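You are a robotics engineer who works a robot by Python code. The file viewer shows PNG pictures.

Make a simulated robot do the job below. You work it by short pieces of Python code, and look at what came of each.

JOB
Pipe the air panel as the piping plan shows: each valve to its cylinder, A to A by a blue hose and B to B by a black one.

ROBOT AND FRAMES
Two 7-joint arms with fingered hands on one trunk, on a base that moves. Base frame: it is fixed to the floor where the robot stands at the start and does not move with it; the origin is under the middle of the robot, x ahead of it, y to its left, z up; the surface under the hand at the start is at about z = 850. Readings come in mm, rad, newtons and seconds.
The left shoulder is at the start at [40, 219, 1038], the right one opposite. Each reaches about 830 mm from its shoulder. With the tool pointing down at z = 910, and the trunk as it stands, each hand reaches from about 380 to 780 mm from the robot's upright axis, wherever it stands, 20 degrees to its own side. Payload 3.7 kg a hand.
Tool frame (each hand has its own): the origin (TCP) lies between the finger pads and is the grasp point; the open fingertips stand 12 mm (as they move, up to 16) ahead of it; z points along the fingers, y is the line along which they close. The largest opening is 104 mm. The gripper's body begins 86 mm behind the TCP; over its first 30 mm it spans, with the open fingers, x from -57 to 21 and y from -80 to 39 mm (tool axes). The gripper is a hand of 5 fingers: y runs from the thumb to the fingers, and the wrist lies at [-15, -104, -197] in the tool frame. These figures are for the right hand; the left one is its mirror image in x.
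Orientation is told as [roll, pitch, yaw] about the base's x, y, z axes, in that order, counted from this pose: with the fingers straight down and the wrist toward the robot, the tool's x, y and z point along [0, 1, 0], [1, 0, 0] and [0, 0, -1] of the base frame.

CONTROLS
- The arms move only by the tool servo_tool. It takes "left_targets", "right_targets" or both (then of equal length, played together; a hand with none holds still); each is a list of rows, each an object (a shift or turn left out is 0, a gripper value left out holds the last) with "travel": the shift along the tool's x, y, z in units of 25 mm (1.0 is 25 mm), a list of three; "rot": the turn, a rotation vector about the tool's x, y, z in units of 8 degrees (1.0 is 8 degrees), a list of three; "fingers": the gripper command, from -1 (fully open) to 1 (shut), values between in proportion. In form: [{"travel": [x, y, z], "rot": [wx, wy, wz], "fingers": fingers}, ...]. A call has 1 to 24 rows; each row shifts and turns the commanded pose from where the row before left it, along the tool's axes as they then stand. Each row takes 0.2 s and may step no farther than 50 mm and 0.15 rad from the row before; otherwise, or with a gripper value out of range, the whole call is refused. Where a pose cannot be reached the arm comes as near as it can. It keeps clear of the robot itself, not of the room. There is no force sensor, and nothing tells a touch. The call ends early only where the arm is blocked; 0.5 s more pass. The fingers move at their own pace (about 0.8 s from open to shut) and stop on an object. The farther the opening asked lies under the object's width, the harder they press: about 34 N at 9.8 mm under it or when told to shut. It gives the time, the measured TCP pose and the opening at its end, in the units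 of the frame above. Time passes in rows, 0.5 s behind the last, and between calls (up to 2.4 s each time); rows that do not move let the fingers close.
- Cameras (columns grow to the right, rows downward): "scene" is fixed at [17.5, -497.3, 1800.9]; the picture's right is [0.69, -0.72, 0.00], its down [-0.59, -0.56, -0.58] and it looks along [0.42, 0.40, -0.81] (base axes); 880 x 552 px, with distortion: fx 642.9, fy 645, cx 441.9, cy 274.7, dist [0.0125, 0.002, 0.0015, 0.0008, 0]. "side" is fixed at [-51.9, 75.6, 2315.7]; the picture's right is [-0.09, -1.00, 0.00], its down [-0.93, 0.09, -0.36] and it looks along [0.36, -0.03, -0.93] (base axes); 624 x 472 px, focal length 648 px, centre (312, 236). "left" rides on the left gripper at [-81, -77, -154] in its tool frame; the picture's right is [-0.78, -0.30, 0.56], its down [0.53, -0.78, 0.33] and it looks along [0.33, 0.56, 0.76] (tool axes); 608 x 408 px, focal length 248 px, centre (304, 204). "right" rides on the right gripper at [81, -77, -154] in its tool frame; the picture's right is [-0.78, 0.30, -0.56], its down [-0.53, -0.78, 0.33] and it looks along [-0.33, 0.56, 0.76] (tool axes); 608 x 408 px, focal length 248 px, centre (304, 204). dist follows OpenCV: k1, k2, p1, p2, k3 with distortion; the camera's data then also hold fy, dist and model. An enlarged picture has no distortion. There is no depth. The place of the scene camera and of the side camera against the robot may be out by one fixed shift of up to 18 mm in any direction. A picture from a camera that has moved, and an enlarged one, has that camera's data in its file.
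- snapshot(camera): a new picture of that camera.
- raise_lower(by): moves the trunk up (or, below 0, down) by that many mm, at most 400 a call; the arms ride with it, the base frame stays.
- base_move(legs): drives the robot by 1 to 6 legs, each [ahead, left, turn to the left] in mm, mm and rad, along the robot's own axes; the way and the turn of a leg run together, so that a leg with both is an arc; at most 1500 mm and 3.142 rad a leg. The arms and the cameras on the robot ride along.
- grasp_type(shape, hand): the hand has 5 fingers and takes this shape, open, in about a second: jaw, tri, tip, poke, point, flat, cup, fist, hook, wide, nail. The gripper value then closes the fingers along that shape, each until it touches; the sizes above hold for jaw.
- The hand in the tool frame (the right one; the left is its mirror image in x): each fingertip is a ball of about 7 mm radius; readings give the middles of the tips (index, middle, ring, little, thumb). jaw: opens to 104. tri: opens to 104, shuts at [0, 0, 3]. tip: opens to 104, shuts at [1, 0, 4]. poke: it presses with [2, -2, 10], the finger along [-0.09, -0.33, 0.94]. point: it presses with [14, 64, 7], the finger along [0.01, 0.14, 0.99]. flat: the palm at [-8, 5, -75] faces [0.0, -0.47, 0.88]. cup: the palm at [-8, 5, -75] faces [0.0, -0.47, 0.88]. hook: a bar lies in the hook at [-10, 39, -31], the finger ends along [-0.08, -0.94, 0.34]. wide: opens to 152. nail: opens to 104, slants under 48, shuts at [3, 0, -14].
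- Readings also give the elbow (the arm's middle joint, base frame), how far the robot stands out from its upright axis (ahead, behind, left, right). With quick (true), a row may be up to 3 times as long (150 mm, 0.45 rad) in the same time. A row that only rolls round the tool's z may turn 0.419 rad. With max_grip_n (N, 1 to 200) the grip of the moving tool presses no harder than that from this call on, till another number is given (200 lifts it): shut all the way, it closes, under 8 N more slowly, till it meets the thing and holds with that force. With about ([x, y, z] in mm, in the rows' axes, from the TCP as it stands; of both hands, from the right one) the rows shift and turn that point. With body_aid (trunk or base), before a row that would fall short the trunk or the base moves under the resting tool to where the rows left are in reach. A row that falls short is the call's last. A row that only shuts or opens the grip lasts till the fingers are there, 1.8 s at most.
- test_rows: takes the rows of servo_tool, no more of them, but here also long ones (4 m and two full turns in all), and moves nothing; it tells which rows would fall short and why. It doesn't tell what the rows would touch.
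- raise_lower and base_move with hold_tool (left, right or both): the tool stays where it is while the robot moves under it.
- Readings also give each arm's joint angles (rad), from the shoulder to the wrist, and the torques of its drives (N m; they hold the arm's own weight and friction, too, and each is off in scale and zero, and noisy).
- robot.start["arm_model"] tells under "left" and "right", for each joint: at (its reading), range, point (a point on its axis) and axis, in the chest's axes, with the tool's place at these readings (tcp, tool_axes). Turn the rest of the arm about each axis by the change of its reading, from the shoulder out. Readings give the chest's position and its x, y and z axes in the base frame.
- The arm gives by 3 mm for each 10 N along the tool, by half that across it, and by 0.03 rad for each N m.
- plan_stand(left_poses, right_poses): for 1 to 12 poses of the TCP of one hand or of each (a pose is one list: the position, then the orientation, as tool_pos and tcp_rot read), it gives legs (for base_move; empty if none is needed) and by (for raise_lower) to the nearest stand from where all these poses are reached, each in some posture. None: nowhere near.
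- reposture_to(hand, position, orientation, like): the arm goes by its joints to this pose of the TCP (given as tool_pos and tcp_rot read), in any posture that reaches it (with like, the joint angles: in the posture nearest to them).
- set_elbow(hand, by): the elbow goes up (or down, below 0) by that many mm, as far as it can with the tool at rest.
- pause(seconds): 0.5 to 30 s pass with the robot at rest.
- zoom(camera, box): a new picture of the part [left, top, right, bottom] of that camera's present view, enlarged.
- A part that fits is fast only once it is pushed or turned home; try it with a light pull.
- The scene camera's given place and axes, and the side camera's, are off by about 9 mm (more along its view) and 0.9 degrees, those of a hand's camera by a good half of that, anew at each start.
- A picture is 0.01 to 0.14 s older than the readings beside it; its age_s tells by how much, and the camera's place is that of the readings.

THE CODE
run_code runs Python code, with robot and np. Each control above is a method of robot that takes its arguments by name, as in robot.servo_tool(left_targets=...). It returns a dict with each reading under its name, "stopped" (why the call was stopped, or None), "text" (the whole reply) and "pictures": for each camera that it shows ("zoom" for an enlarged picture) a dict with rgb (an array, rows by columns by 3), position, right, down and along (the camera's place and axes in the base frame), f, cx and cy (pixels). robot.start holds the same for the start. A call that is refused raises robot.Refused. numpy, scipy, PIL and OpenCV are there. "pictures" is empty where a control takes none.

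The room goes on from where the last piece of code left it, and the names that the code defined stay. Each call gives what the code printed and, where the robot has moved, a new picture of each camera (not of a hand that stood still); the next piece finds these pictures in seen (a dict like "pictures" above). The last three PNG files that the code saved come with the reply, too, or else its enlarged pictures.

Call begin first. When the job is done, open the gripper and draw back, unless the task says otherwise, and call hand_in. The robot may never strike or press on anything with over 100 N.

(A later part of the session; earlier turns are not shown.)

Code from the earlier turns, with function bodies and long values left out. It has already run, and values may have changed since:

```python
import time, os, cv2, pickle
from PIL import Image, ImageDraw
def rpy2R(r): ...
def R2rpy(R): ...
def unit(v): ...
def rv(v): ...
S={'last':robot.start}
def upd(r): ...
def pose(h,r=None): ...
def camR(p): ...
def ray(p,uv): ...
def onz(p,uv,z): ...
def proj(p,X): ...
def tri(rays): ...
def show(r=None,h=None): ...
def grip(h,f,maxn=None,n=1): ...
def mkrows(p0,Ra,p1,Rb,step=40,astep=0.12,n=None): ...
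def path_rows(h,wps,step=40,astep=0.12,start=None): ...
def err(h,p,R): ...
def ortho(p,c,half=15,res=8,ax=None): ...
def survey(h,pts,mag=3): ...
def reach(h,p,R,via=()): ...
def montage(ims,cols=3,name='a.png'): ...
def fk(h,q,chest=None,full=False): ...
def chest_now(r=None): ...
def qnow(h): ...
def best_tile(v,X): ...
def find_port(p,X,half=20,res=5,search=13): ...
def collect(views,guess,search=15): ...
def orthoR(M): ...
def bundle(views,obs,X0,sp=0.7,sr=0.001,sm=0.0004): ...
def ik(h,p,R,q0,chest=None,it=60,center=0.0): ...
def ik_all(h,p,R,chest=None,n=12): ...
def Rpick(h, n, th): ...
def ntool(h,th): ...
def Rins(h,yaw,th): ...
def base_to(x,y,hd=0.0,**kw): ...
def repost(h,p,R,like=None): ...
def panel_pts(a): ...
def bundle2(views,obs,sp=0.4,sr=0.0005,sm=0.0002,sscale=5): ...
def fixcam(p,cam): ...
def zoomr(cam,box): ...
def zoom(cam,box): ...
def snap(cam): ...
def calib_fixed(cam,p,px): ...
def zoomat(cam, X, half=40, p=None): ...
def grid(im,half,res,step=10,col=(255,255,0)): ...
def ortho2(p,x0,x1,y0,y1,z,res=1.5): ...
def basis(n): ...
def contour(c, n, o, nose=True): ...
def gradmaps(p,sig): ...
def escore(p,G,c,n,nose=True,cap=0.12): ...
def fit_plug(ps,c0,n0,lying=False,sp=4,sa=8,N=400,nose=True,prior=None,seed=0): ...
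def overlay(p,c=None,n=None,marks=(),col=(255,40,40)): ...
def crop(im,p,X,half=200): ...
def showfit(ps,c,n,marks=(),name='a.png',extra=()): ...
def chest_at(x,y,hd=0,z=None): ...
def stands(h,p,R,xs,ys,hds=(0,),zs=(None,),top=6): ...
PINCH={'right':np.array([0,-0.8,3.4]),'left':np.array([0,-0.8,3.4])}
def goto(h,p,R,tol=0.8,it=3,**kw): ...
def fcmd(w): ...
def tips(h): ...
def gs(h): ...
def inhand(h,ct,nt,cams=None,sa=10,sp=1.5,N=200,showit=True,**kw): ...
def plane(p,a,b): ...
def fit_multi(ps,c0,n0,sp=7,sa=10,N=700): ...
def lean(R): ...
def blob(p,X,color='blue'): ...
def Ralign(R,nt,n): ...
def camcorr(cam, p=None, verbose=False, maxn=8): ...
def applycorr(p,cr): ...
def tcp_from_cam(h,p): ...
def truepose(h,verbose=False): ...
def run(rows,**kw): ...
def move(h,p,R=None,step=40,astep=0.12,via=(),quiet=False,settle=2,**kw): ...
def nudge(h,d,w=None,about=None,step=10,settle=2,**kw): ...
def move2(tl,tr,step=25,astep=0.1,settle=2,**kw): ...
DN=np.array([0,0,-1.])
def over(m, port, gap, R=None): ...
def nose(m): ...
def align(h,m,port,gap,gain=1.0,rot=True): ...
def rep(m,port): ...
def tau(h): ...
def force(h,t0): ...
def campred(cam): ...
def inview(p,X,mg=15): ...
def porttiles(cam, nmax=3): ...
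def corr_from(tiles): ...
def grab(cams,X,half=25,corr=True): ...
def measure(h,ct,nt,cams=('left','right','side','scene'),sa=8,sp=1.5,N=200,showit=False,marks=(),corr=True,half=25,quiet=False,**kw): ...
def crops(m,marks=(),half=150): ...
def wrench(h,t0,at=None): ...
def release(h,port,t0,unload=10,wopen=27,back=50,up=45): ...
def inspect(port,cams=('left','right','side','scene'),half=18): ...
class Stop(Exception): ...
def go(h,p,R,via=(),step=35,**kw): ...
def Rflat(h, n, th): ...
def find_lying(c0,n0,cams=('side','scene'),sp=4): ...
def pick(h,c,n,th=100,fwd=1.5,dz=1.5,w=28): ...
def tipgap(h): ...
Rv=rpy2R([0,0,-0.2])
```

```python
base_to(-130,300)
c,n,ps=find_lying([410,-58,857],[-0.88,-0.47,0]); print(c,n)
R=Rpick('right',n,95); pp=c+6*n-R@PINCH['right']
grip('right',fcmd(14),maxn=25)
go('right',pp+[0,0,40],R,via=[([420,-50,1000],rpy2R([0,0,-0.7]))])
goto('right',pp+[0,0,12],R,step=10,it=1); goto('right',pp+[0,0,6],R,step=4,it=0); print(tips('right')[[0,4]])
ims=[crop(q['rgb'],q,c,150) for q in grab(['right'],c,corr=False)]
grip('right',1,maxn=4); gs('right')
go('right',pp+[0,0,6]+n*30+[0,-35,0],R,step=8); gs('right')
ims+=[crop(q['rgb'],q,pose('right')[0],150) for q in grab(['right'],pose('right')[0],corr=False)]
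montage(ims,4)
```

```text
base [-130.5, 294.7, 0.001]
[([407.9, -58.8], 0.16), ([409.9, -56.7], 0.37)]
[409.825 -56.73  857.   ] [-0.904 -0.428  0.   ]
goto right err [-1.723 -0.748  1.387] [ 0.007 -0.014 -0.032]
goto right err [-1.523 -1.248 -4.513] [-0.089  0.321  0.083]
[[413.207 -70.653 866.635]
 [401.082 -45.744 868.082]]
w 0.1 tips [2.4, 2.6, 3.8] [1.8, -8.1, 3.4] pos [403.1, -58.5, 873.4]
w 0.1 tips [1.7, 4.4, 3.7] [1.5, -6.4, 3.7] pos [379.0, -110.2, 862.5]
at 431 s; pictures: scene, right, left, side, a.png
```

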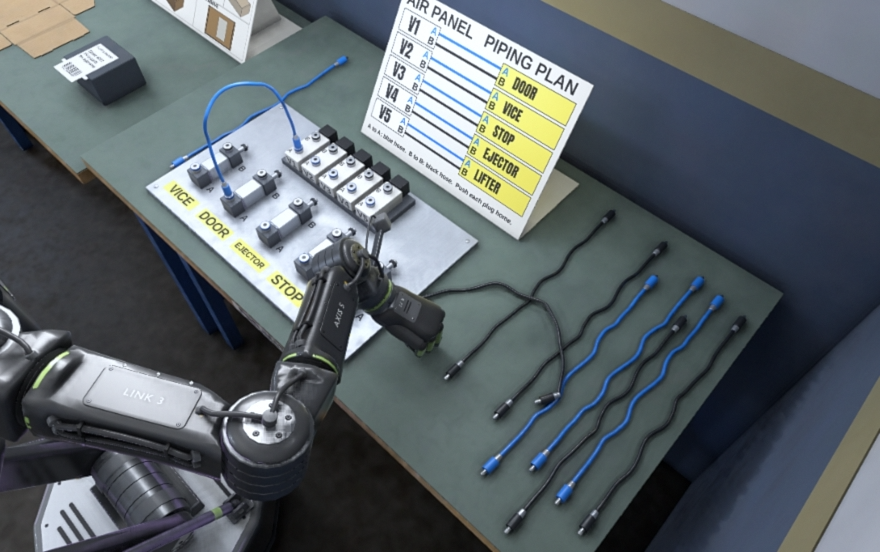

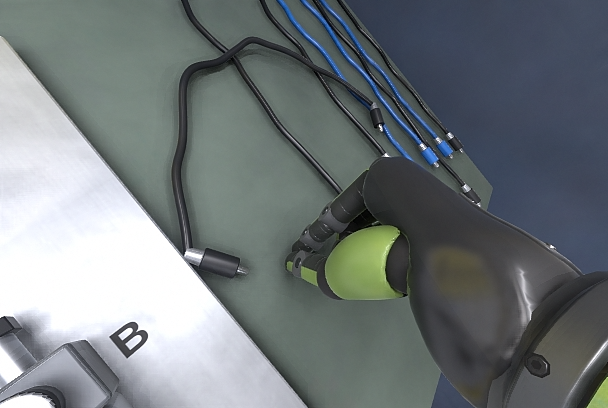

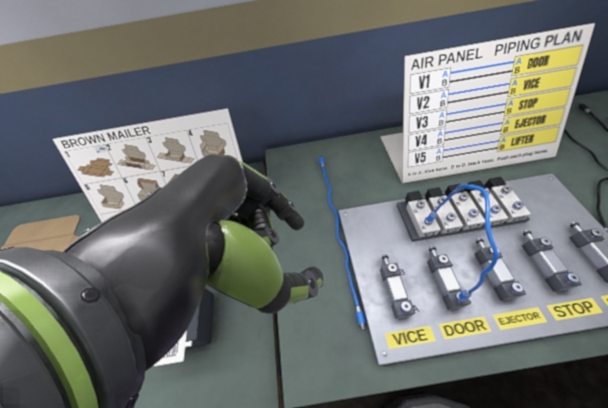

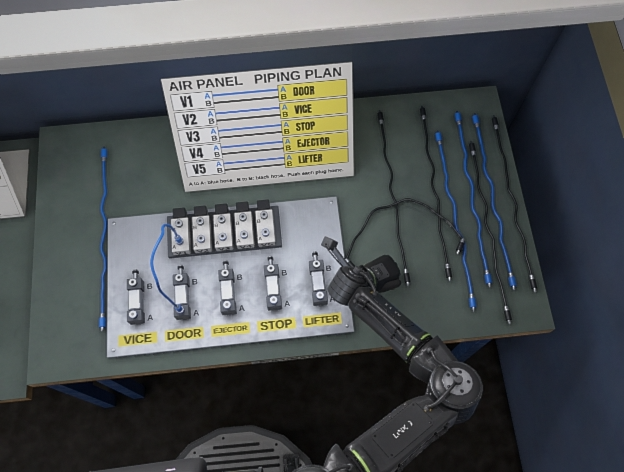

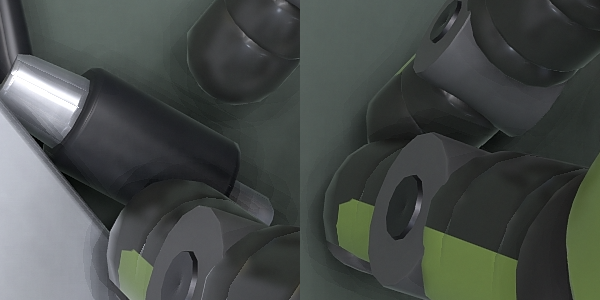

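```python
nudge('right',np.array([0,0,35.]),step=15); grip('right',fcmd(22),maxn=25)
q=zoomat('right',[415,-62,857],45)
c,n,s=fit_plug([q],[414,-61,857],[-0.75,-0.65,0],lying=True,sp=4,sa=12,N=600); print(c,n,s)
Image.fromarray(ortho2(q,370,470,-110,-20,857,4)).save('a.png')
```

```text
[412.23  -61.615 857.   ] [-0.824 -0.566  0.   ] 0.34305636161708386
at 435 s; pictures: scene, right, side, a.png
```

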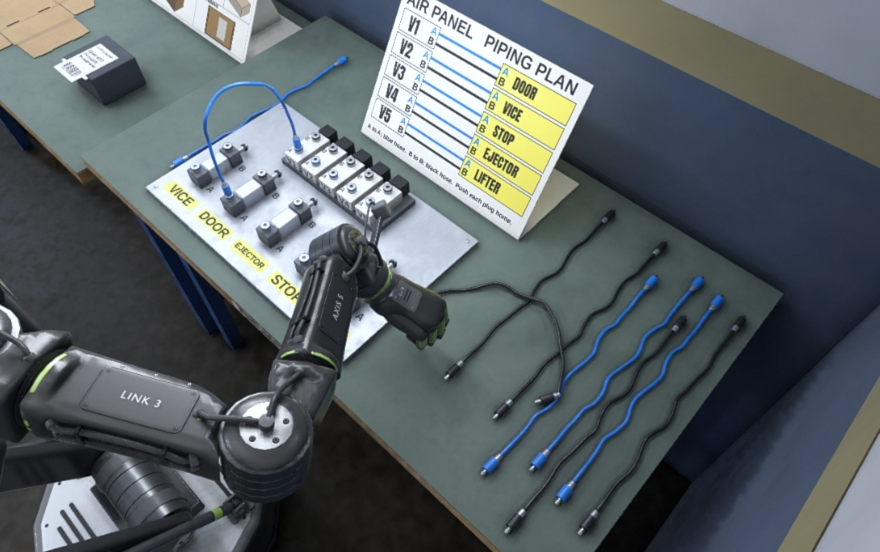

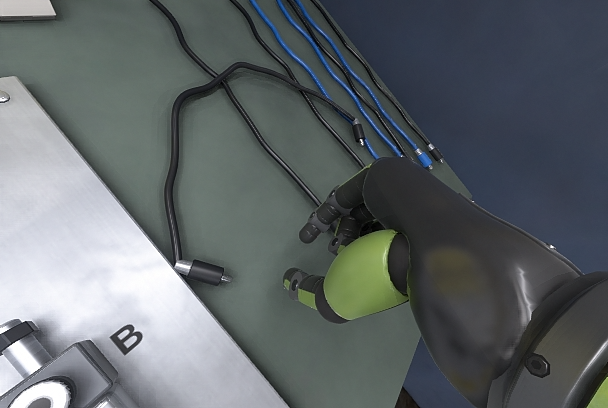

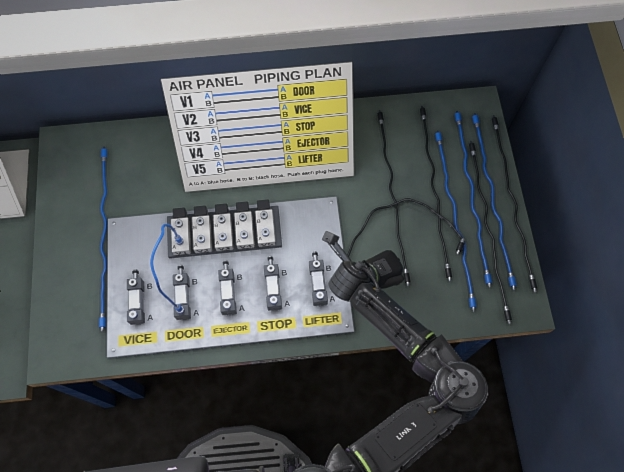

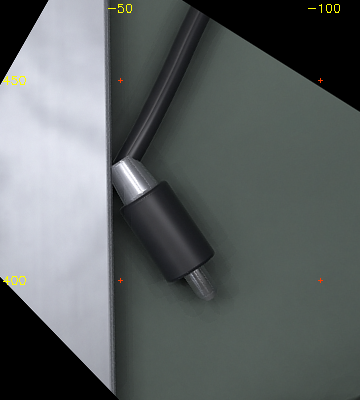

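```python
Rv=rpy2R([0,0,0.1]); grip('right',fcmd(20),maxn=25)
go('right',[556,-158,910],Rv,via=[([450,-130,950],rpy2R([0,0,-0.7]))])
q=zoomat('right',[556,-158,855],45); i0=ortho2(q,510,610,-210,-110,856,4)
g=cv2.cvtColor(ortho(q,[556,-158,856],20,5),cv2.COLOR_RGB2GRAY).astype(float)[:,90:110].mean(1); k=np.argmin(np.convolve(g,np.ones(25)/25,'same')[20:-20])+20
xh=556+20-k/5; print(xh)
goto('right',[xh+0.8,-158,868],Rv,step=12,it=1); goto('right',[xh+0.8,-158,859],Rv,step=4,it=0)
grip('right',1,maxn=12,n=2); gs('right')
nudge('right',np.array([0,0,12.])); nudge('right',np.array([-5,-50,0.])); gs('right')
Image.fromarray(np.hstack([i0,ortho2(zoomat('side',[450,-120,857],110),380,630,-250,0,857,1.6)])).save('a.png')
```

```text
552.4
goto right err [-0.   0.1 -1.1] [ 0.359 -0.136 -0.115]
goto right err [-0.9  1.1 -2.3] [-0.005  0.633  0.115]
w 0.0 tips [0.8, 8.4, 4.5] [0.1, -8.6, 4.1] pos [554.0, -159.0, 863.4]
w 0.0 tips [0.8, 8.4, 4.5] [0.1, -6.6, 3.7] pos [550.4, -166.0, 869.5]
at 447 s; pictures: scene, right, side, a.png
```

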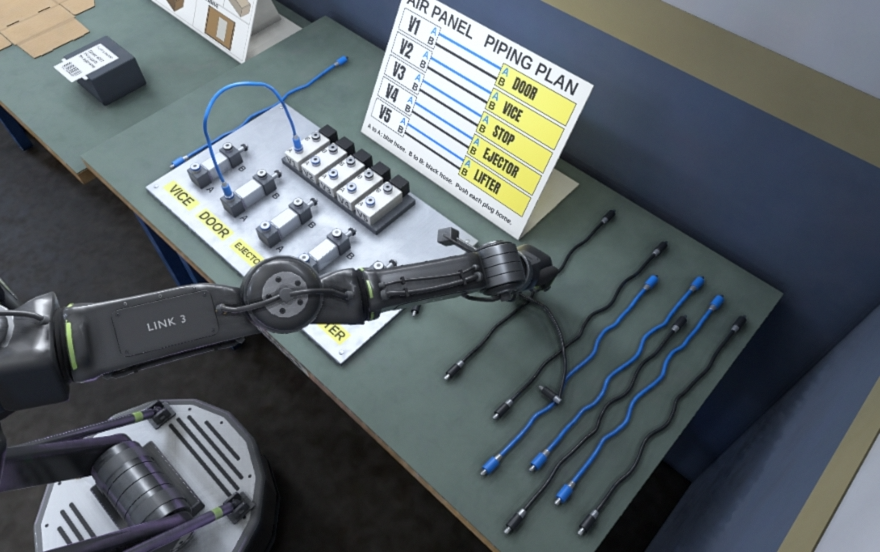

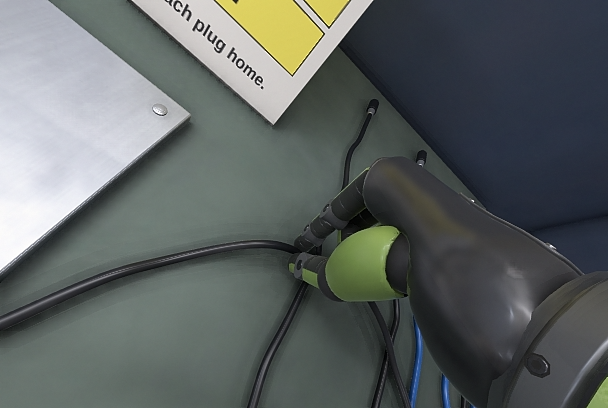

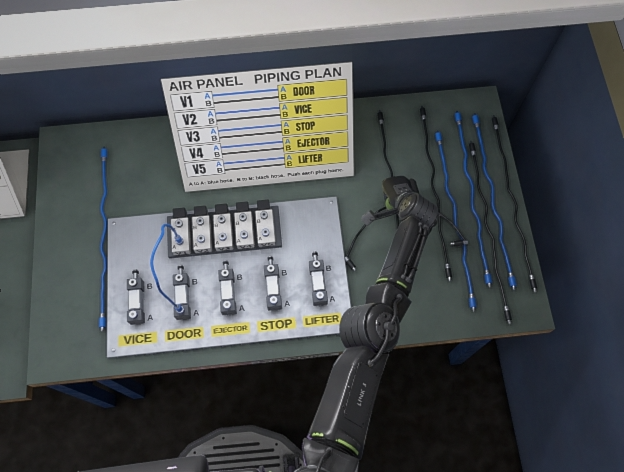

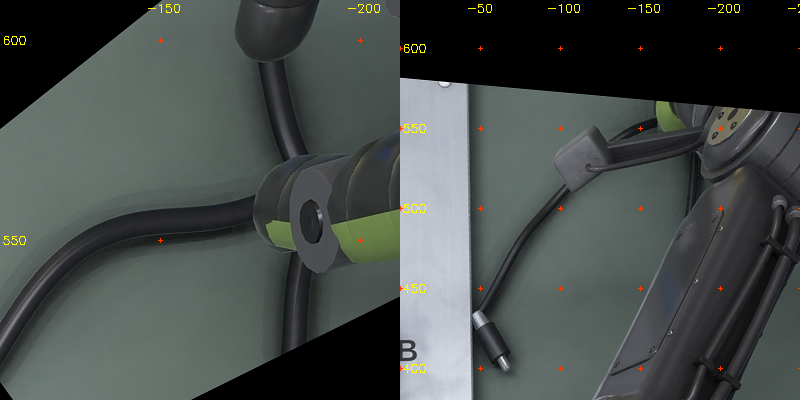

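```python
base_to(-80,220,hold_tool='right')
p,R=pose('right'); go('right',p+[-5,-50,0],R,step=10); gs('right')
Image.fromarray(np.hstack([ortho2(zoom('side',[330,170,490,291]),330,630,-420,-20,857,2),ortho2(zoom('scene',[400,250,600,430]),330,630,-420,-20,857,2)])).save('a.png')
```

```text
base [-130.2, 296.9, -0.0]
right hand would fall short: row 1 (row 1: the arm is stretched; short by 46.0 mm and 0.0 rad; no clear posture reaches the last pose from here; it does with the base 100.0 mm ahead and 0.0 to the left; it does with the tool turned by [-0.332, -0.401, 0.0] rad about the base axes; with body_aid the robot looks for a place from which the rows are in reach)
Traceback (most recent call last):
  File "code70", line 3, in <module>
    p,R=pose('right'); go('right',p+[-5,-50,0],R,step=10); gs('right')
                       ~~^^^^^^^^^^^^^^^^^^^^^^^^^^^^^^^^
  File "code59", line 5, in go
    if not ok: print(t.split('\n')[0]); raise Stop('reach '+h)
                                        ^^^^^^^^^^^^^^^^^^^^^^
Stop: reach right
at 448 s; pictures: scene, side
```

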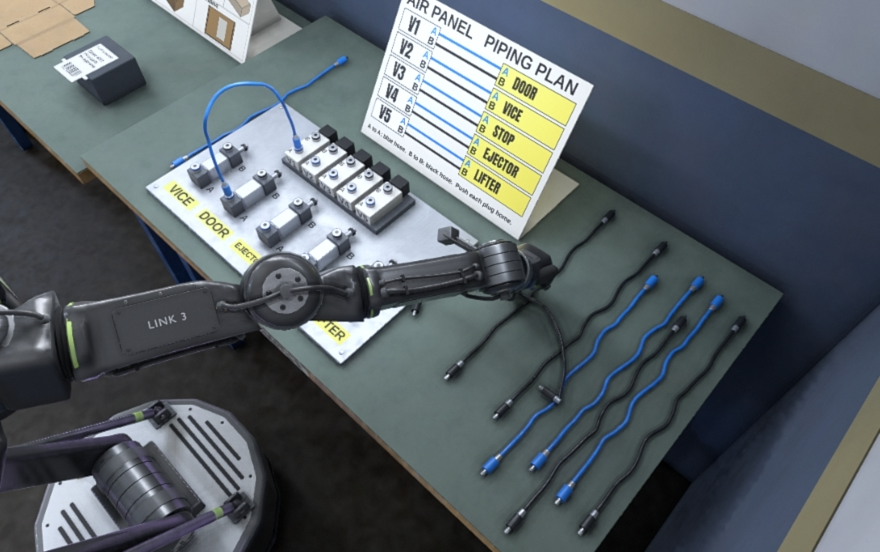

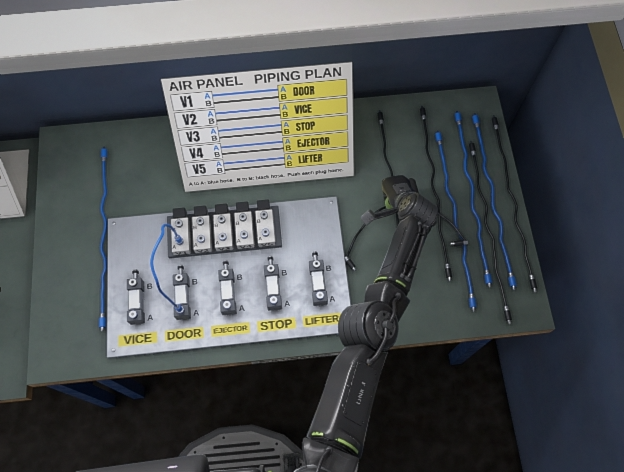

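```python
base_to(-130,245); gs('right')
Image.fromarray(np.hstack([ortho2(zoom('side',[330,170,490,291]),330,630,-420,-20,857,2),ortho2(zoom('scene',[400,250,600,430]),330,630,-420,-20,857,2)])).save('a.png')
```

```text
base [-132.5, 243.5, 0.002]
w 0.0 tips [0.8, 8.4, 4.5] [0.1, -6.6, 3.7] pos [550.5, -219.4, 867.1]
at 450 s; pictures: scene, right, left, side, a.png
```

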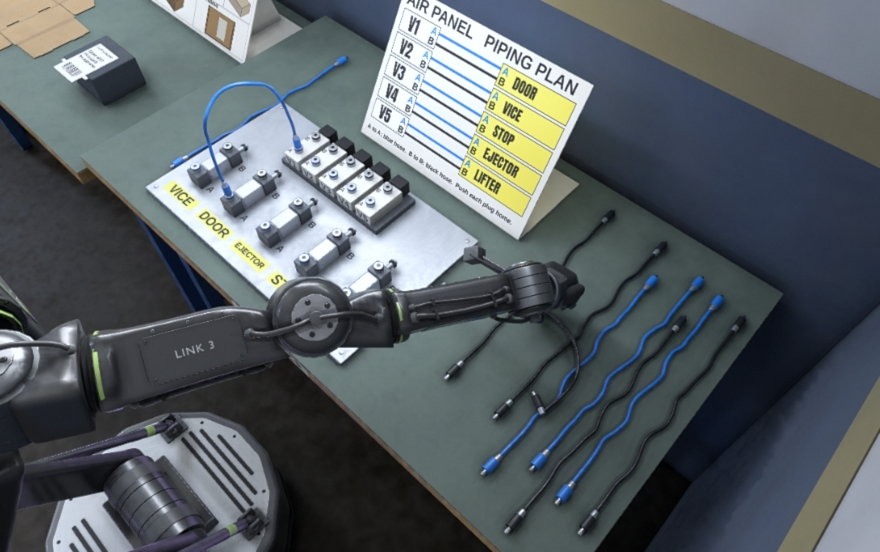

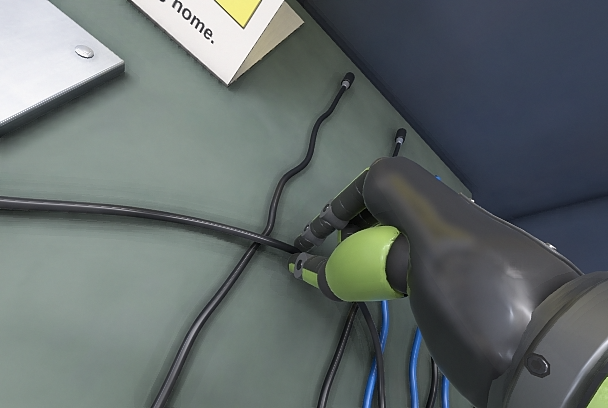

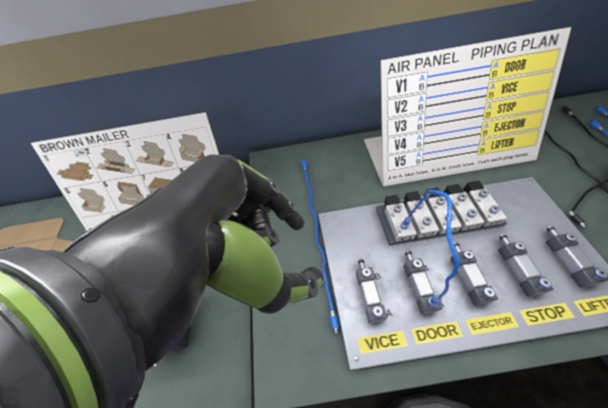

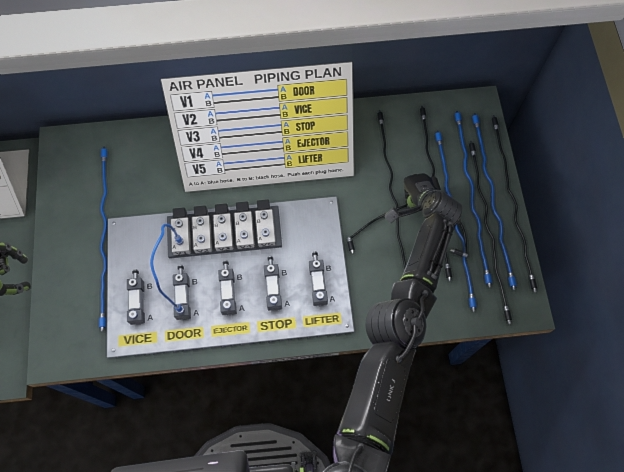

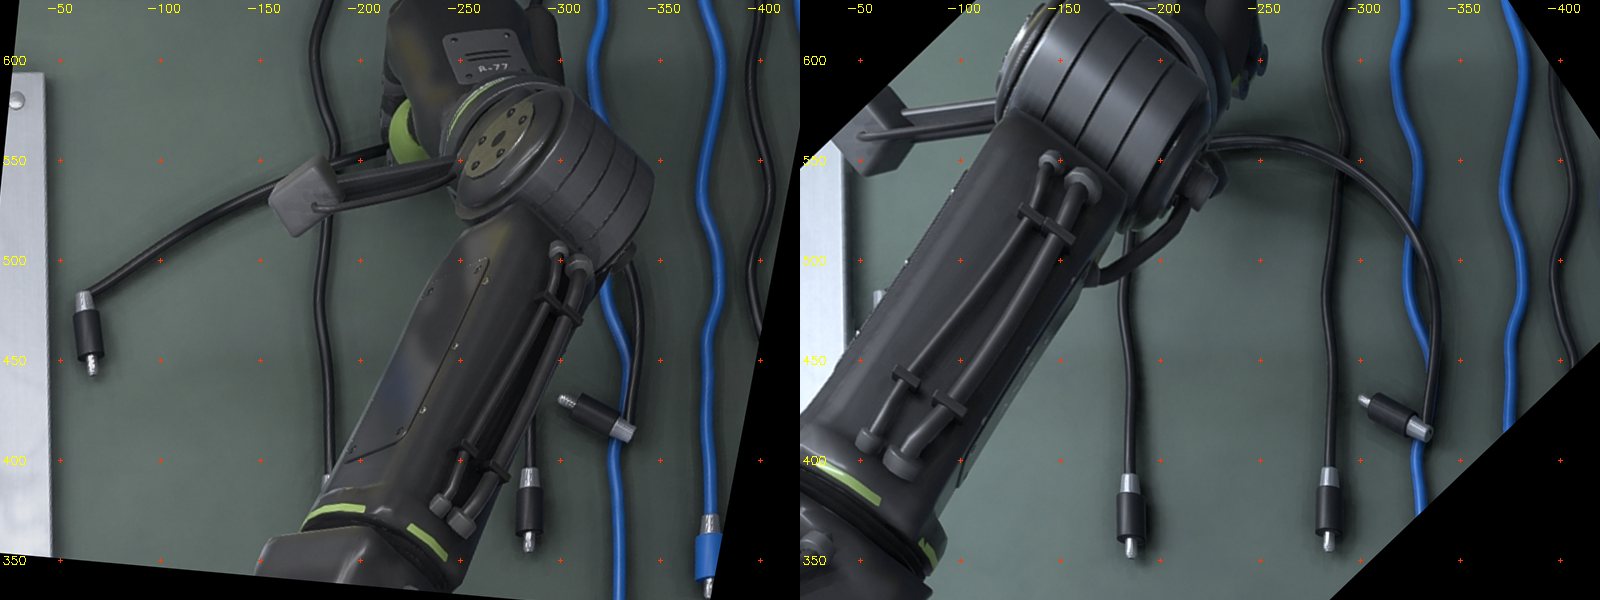

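```python
base_to(-130,198); grip('right',fcmd(28),maxn=25)
upd(robot.raise_lower(by=30))
p,R=pose('right'); go('right',p+[-90,30,90],R)
base_to(-130,250)
Image.fromarray(np.hstack([ortho2(zoom('side',[330,170,490,291]),330,630,-420,-20,857,2),ortho2(zoom('scene',[400,250,600,430]),330,630,-420,-20,857,2)])).save('a.png'); show()
```

```text
base [-125.3, 199.4, -0.004]
base [-130.0, 249.1, 0.003]
left pos [328.0, 556.8, 1259.4] rot [-0.528, 0.003, 0.174] w 36.3 q [2.217, 1.335, -1.611, 1.841, 1.768, -1.29, 0.929] elb [-17.7, 771.6, 1275.8]
right pos [458.9, -182.2, 988.1] rot [-0.001, -0.003, 0.102] w 30.5 q [0.862, 0.904, -0.475, 1.319, 1.026, -1.255, -0.021] elb [72.4, -214.5, 1099.6]
t 459.4 base [-130.0, 249.1, 0.003] trunk [-455.0, 16.0] chest [-128.7, 251.1, 1218.1]
at 459 s; pictures: scene, right, left, side, a.png
```

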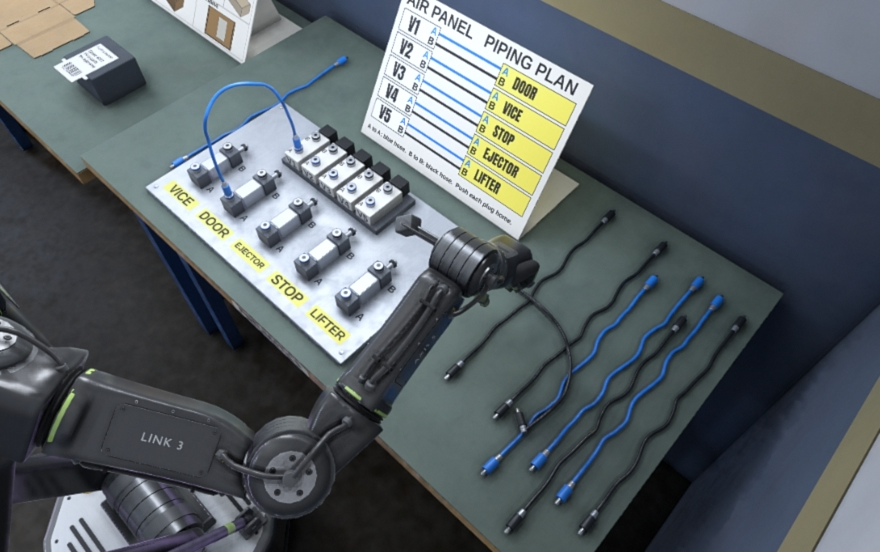

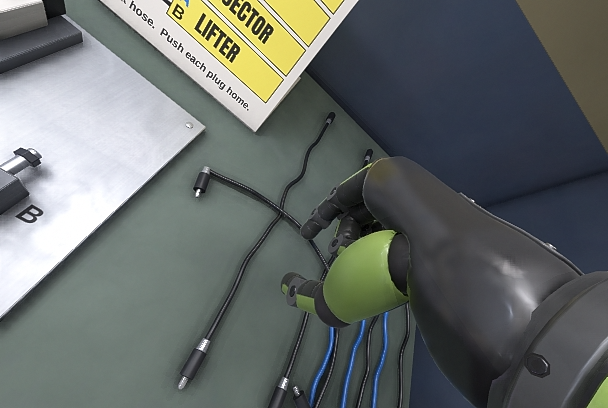

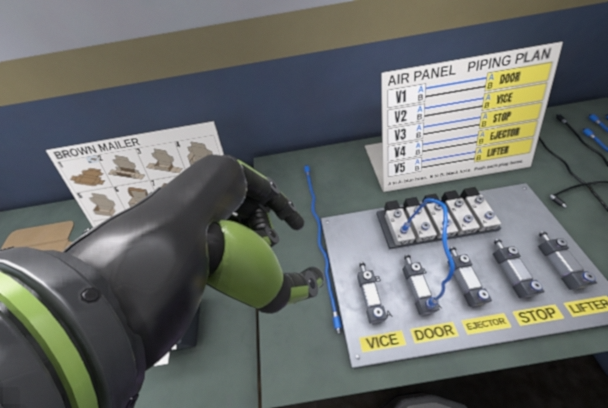

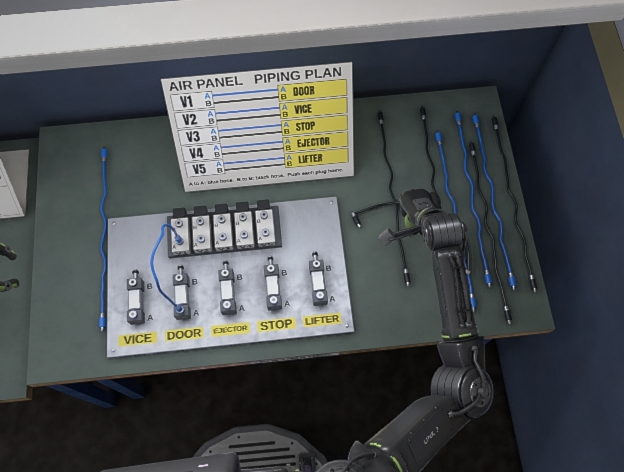

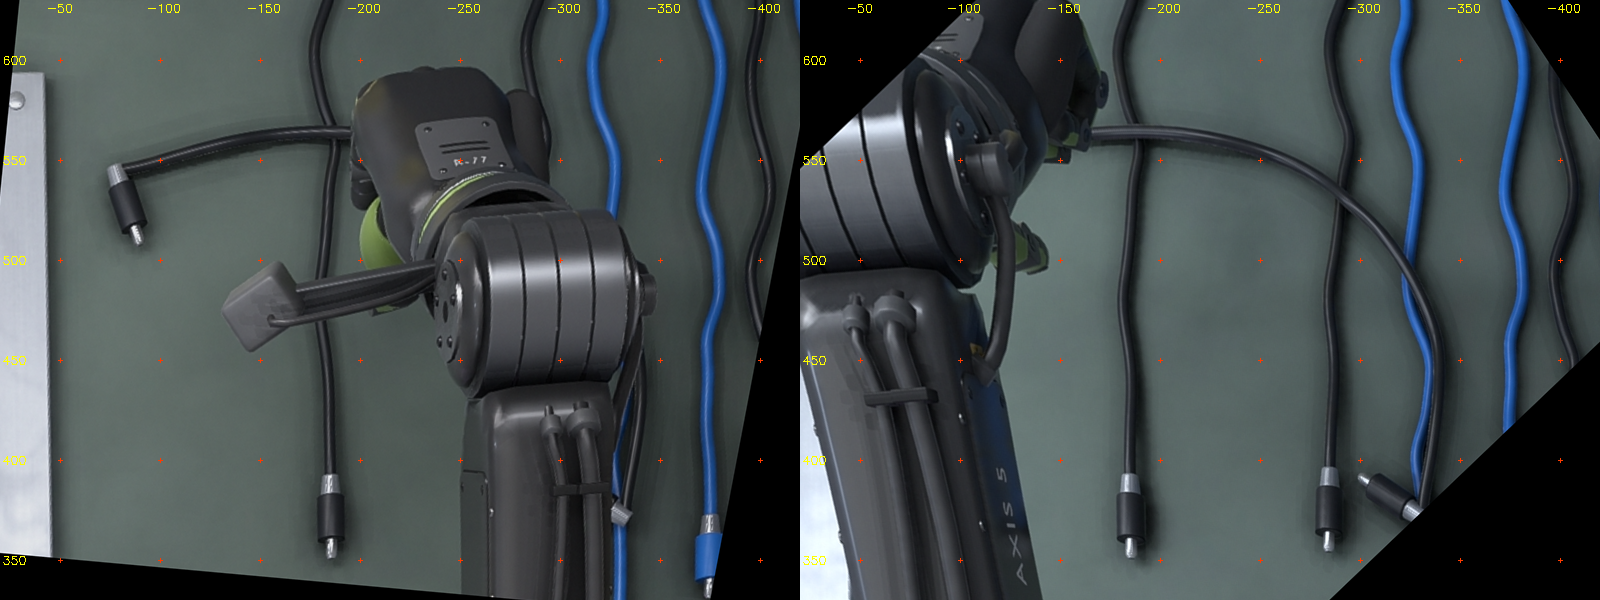

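```python
def pick(h,c,n,th=100,fwd=1.0,dz=-1.2,w=26):
    R=Rpick(h,n,th); pp=c+fwd*n-R@PINCH[h]
    grip(h,fcmd(w),maxn=25)
    go(h,pp+[0,0,30],R,step=25)
    c2,n2,ps=find_lying(c,n,cams=(h,),sp=1.5)
    if np.linalg.norm(c2-c)>3.5: showfit(ps,c2,n2); raise Stop('plug not where expected')
    c=(c+c2)/2; n=unit(n+n2); R=Rpick(h,n,th); pp=c+fwd*n-R@PINCH[h]
    goto(h,pp+[0,0,5],R,step=12,it=1,tol=1.2); nudge(h,np.array([0,0,pp[2]+dz-pose(h)[0][2]]),step=3); gs(h)
    grip(h,1,maxn=10); gs(h); grip(h,1,maxn=30); gs(h)
    nudge(h,np.array([0,0,25.]),step=8); gs(h)
def offs(h,m):
    t=np.array(S['last'][h+'_fingertips']); d=m['ct']-(t[0]+t[4])/2; n=m['nt']; out=unit(np.cross([0,1,0],n))*(1 if h=='right' else -1)
    print('   plug vs pinch: along %.1f outward %.1f gap %.1f w %.1f'%(d@n,d@out,tipgap(h),S['last'][h+'_grip_width']))
    return d@n,d@out
upd(robot.raise_lower(by=-30)); base_to(-40,270)
c,n,ps=find_lying([529,-83,857],[-0.96,-0.28,0]); print(c,n)
go('right',c+[0,0,100],Rpick('right',n,100))
pick('right',c,n)
p,R=pose('right'); go('right',[480,-150,990],rpy2R([0.3,0,-0.2]),via=[(p+[0,0,50],R)],step=20)
ims=[]; mr=dict(ct=[0,0,5],nt=ntool('right',110))
for k in range(2):
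    mr=measure('right',mr['ct'],mr['nt'],cams=('right','side','scene'),corr=False,sp=2,sa=15,N=400); offs('right',mr); ims+=crops(mr)
    if k==0: upd(robot.pause(seconds=10))
montage(ims,6)
```

```text
base [-39.1, 266.9, -0.002]
[([526.6, -83.9], 0.37), ([521.7, -77.8], 0.18)]
[526.605 -83.864 857.   ] [-0.95  -0.311  0.   ]
[([526.5, -84.4], 0.35)]
goto right err [ 0.908 -0.088 -0.752] [ 0.008 -0.573 -0.04 ]
w 27.3 tips [-0.3, 19.9, 4.9] [0.4, -21.0, 2.9] pos [524.0, -86.4, 860.6]
w 16.4 tips [0.7, 13.6, 3.4] [-0.9, -19.3, 3.2] pos [524.9, -84.5, 862.7]
w 8.7 tips [1.2, 8.0, 2.9] [0.6, -13.1, 2.8] pos [524.9, -84.4, 862.8]
w 7.3 tips [1.7, 9.0, 3.9] [1.6, -12.9, 3.1] pos [522.9, -84.7, 884.6]
t 476.3 c [ 478.4 -149.5  983.4] n [-0.167 -0.984 -0.061] s [0.3, 0.08, 0.08] np [0, 0] ct [ 1.3 -1.2  6.2] th 104.2 ny 0.03
   plug vs pinch: along -1.8 outward 2.4 gap 22.0 w 8.2
t 486.3 c [ 478.4 -148.9  983. ] n [-0.183 -0.98  -0.078] s [0.29, 0.08, 0.09] np [0, 0] ct [ 1.8 -1.3  6.7] th 103.2 ny 0.02
   plug vs pinch: along -1.4 outward 2.8 gap 22.2 w 8.4
at 486 s; pictures: scene, right, left, side, a.png
```

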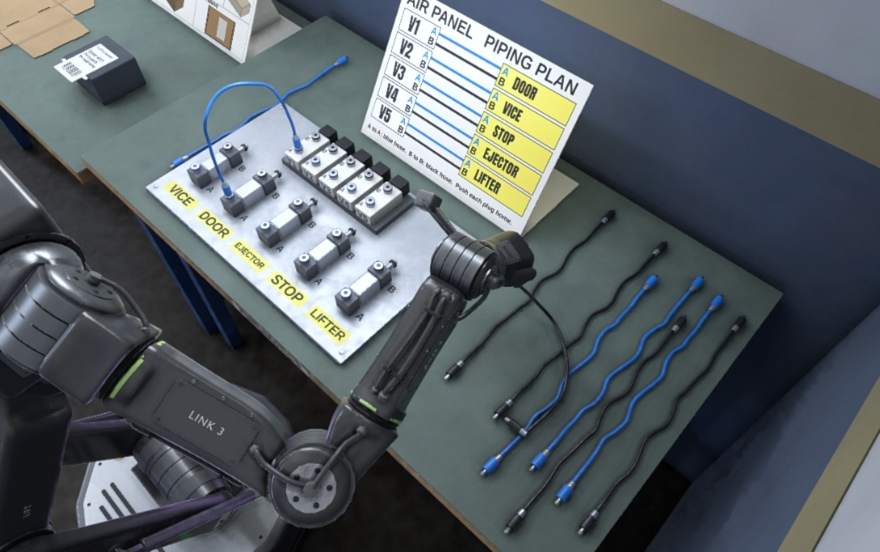

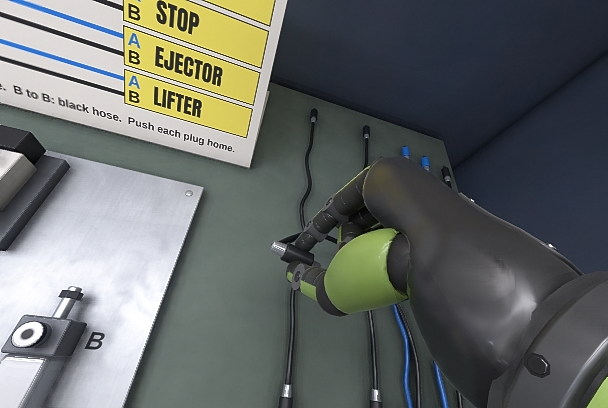

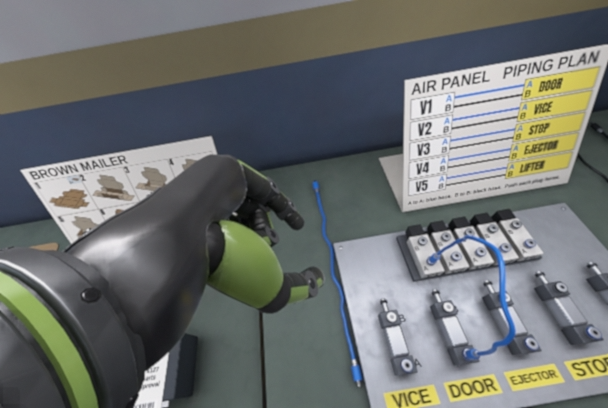

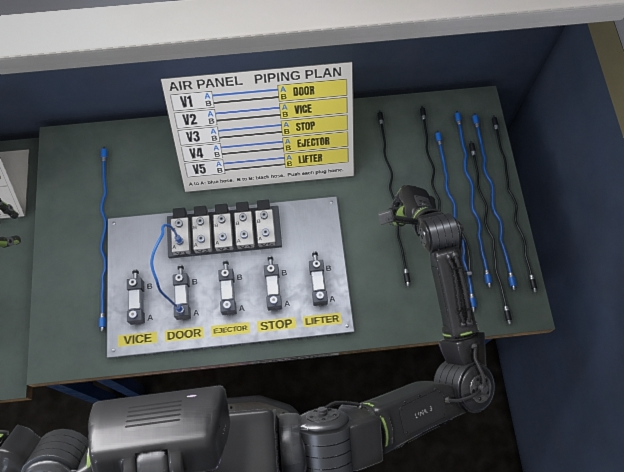

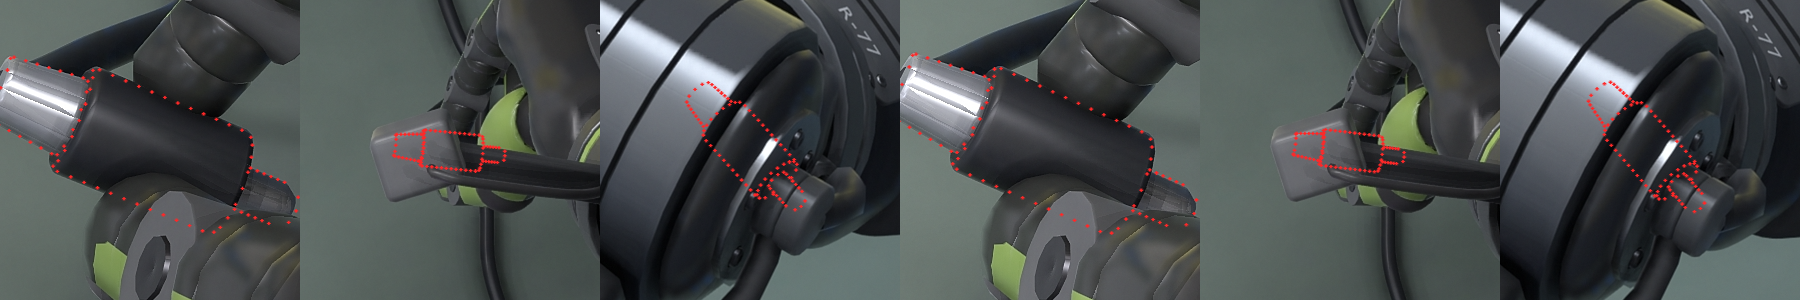

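```python
base_to(-100,120,hold_tool='right')
go('right',[430,-170,1150],rpy2R([-0.3,0,0]),step=15); gs('right')
i1=zoomat('scene',[430,-200,1030],200)['rgb']
go('right',[420,-110,1300],rpy2R([-0.1,0,0]),step=15); gs('right')
upd(robot.pause(seconds=3))
mr=measure('right',mr['ct'],mr['nt'],cams=('right','left'),corr=False,sp=2,sa=15,N=400); offs('right',mr)
montage([i1[:,200:700]]+crops(mr),3)
```

```text
base [-101.6, 116.0, -0.003]
w 8.4 tips [1.7, 9.0, 3.9] [0.4, -13.2, 3.4] pos [429.7, -170.7, 1149.3]
w 9.2 tips [1.2, 8.8, 2.6] [0.4, -13.2, 3.4] pos [419.3, -109.0, 1300.8]
t 500.2 c [ 417.1 -108.2 1294.5] n [ 0.033 -0.924  0.381] s [0.29] np [0] ct [ 1.7 -1.7  5.4] th 106.5 ny 0.04
   plug vs pinch: along -1.9 outward 2.0 gap 21.7 w 9.3
at 500 s; pictures: scene, right, left, side, a.png
```

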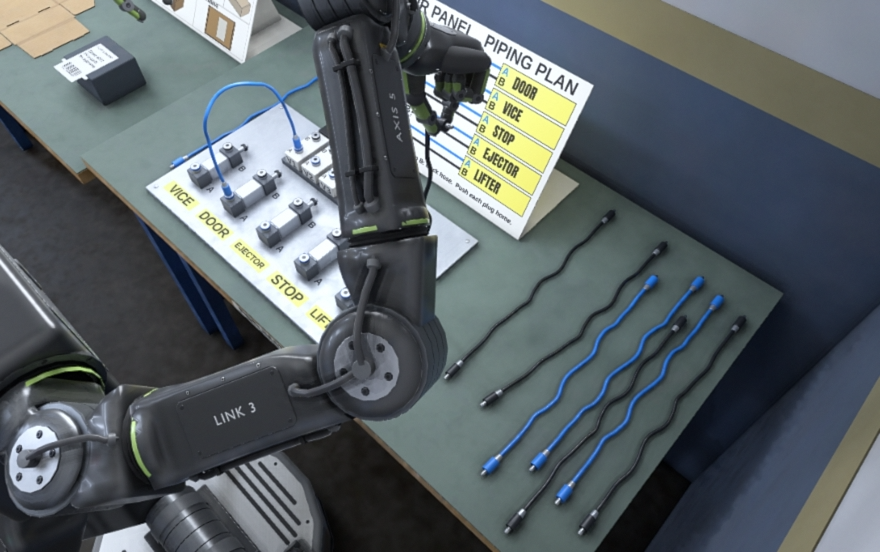

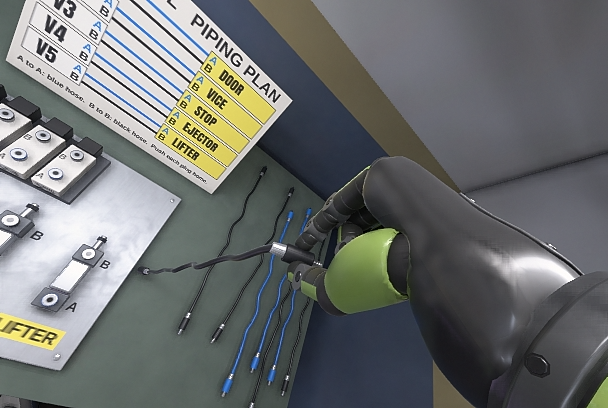

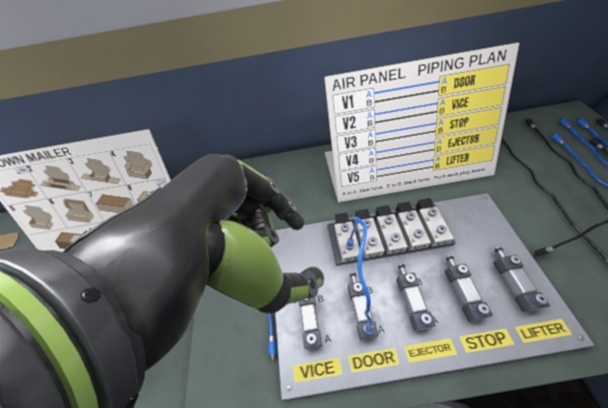

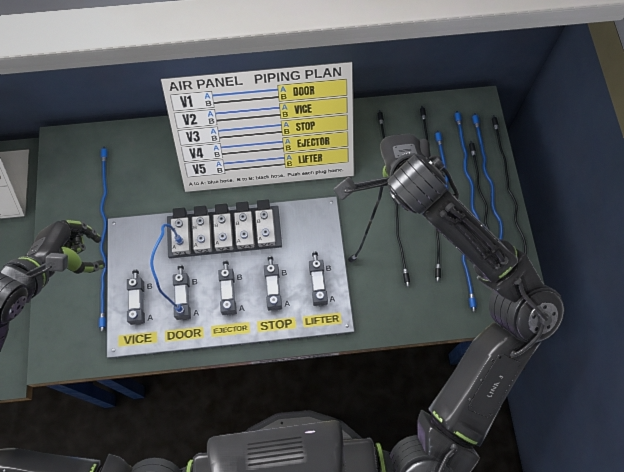

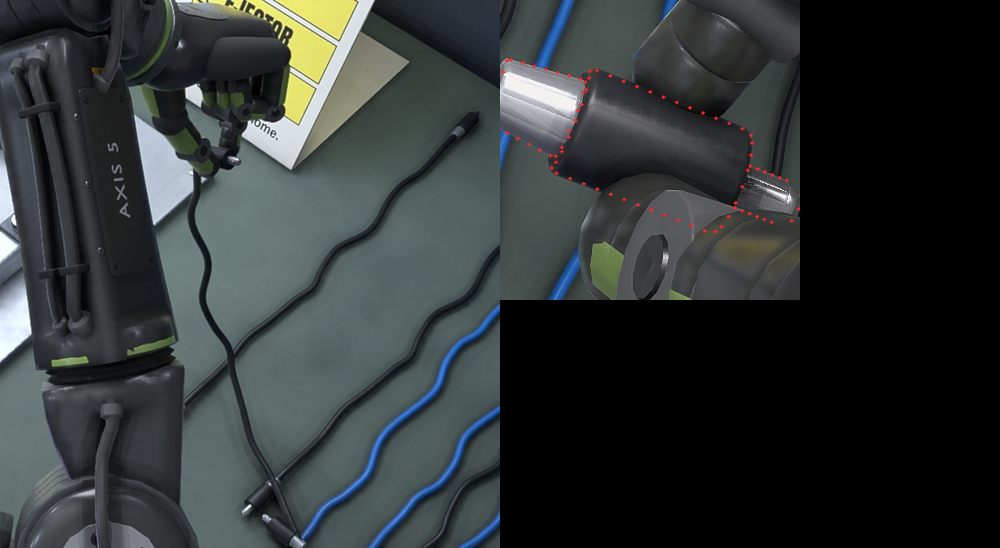

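```python
def search2d(p,c0,n0,rad=30,k=4):
    c0=np.array(c0,float); sc=p['f']/((c0-p['position'])@p['along']); G=gradmaps(p,max(0.9,0.6*sc)); out=[]
    n0,a,b=basis(n0); g=np.arange(-rad,rad+0.1,0.9)*sc; du,dv=np.meshgrid(g,g); best=np.zeros(du.shape)
    for n in [n0]+[unit(n0+0.17*(np.cos(t)*a+np.sin(t)*b)) for t in np.arange(6)*np.pi/3]:
        X,T,W=contour(c0,n,p['position']); u=proj(p,X); t=proj(p,X+0.02*T)-u; t/=np.linalg.norm(t,axis=1)[:,None]
        H,Wd=G[0].shape; vi=np.clip((u[:,1]+dv[...,None]).astype(int),0,H-1); ui=np.clip((u[:,0]+du[...,None]).astype(int),0,Wd-1)
        xx,xy,yy=[q[vi,ui] for q in G]
        nn=np.sqrt(np.maximum(0,xx*t[:,1]**2-2*xy*t[:,0]*t[:,1]+yy*t[:,0]**2)); tt=np.sqrt(np.maximum(0,xx*t[:,0]**2+2*xy*t[:,0]*t[:,1]+yy*t[:,1]**2))
        v=np.maximum(nn-tt,0); best=np.maximum(best,(W*v/(v+0.12)).sum(-1)/W.sum())
    u0=proj(p,c0)
    for _ in range(k):
        i,j=np.unravel_index(best.argmax(),best.shape); out.append((best[i,j],ray(p,u0+[du[i,j],dv[i,j]]))); best[max(0,i-4):i+5,max(0,j-4):j+5]=0
    return out
def find_free(c0,cams,n0=DN,rad=30,corr=False):
    ps=grab(cams,c0,rad+22,corr=corr); cs=[search2d(p,c0,n0,rad) for p in ps]; cand=[]
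    for i in range(len(ps)):
        for j in range(i):
            for s1,r1 in cs[i]:
                for s2,r2 in cs[j]:
                    X,e=tri([r1,r2])
                    if e[0]<2.5 and np.linalg.norm(X-c0)<2*rad: cand.append((s1+s2-0.02*e[0],X))
    if not cand: montage([p['rgb'] for p in ps]); raise Stop('no plug found')
    cand.sort(key=lambda a:-a[0]); res=[fit_plug(ps,X,n0,sp=1.5,sa=10,N=120) for _,X in cand[:2]]
    c,n,s=max(res,key=lambda r:r[2]); print('free plug',c.round(1),n,'%.2f'%s)
    return dict(c=c,n=n,s=s,ps=ps)
go('right',[420,-125,1335],rpy2R([-0.05,0,0]),step=15)
Rl=Rins('left',25,30)
go('left',[385,30,975],Rl,via=[([330,200,1230],Rl),([360,70,1100],Rl)])
upd(robot.pause(seconds=1))
f=find_free([425,-75,915],('left','side','scene')); montage(crops(f),4); show()
```

```text
free plug [ 426.7 -101.1  891.4] [ 0.036 -0.041 -0.999] 0.12
left pos [381.9, 29.7, 973.7] rot [-0.521, 0.001, 0.435] w 36.3 q [1.686, 0.169, -1.866, 1.885, 0.763, -1.351, 2.536] elb [256.4, 368.0, 1223.1]
right pos [418.8, -128.1, 1331.3] rot [-0.048, 0.0, 0.001] w 8.8 q [2.086, 0.654, -1.194, 1.332, 1.361, -1.85, 0.592] elb [160.7, -284.9, 1332.2]
t 507.3 base [-101.7, 116.0, -0.003] trunk [-429.0, 43.0] chest [-99.1, 114.1, 1193.7]
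at 507 s; pictures: scene, right, left, side, a.png
```

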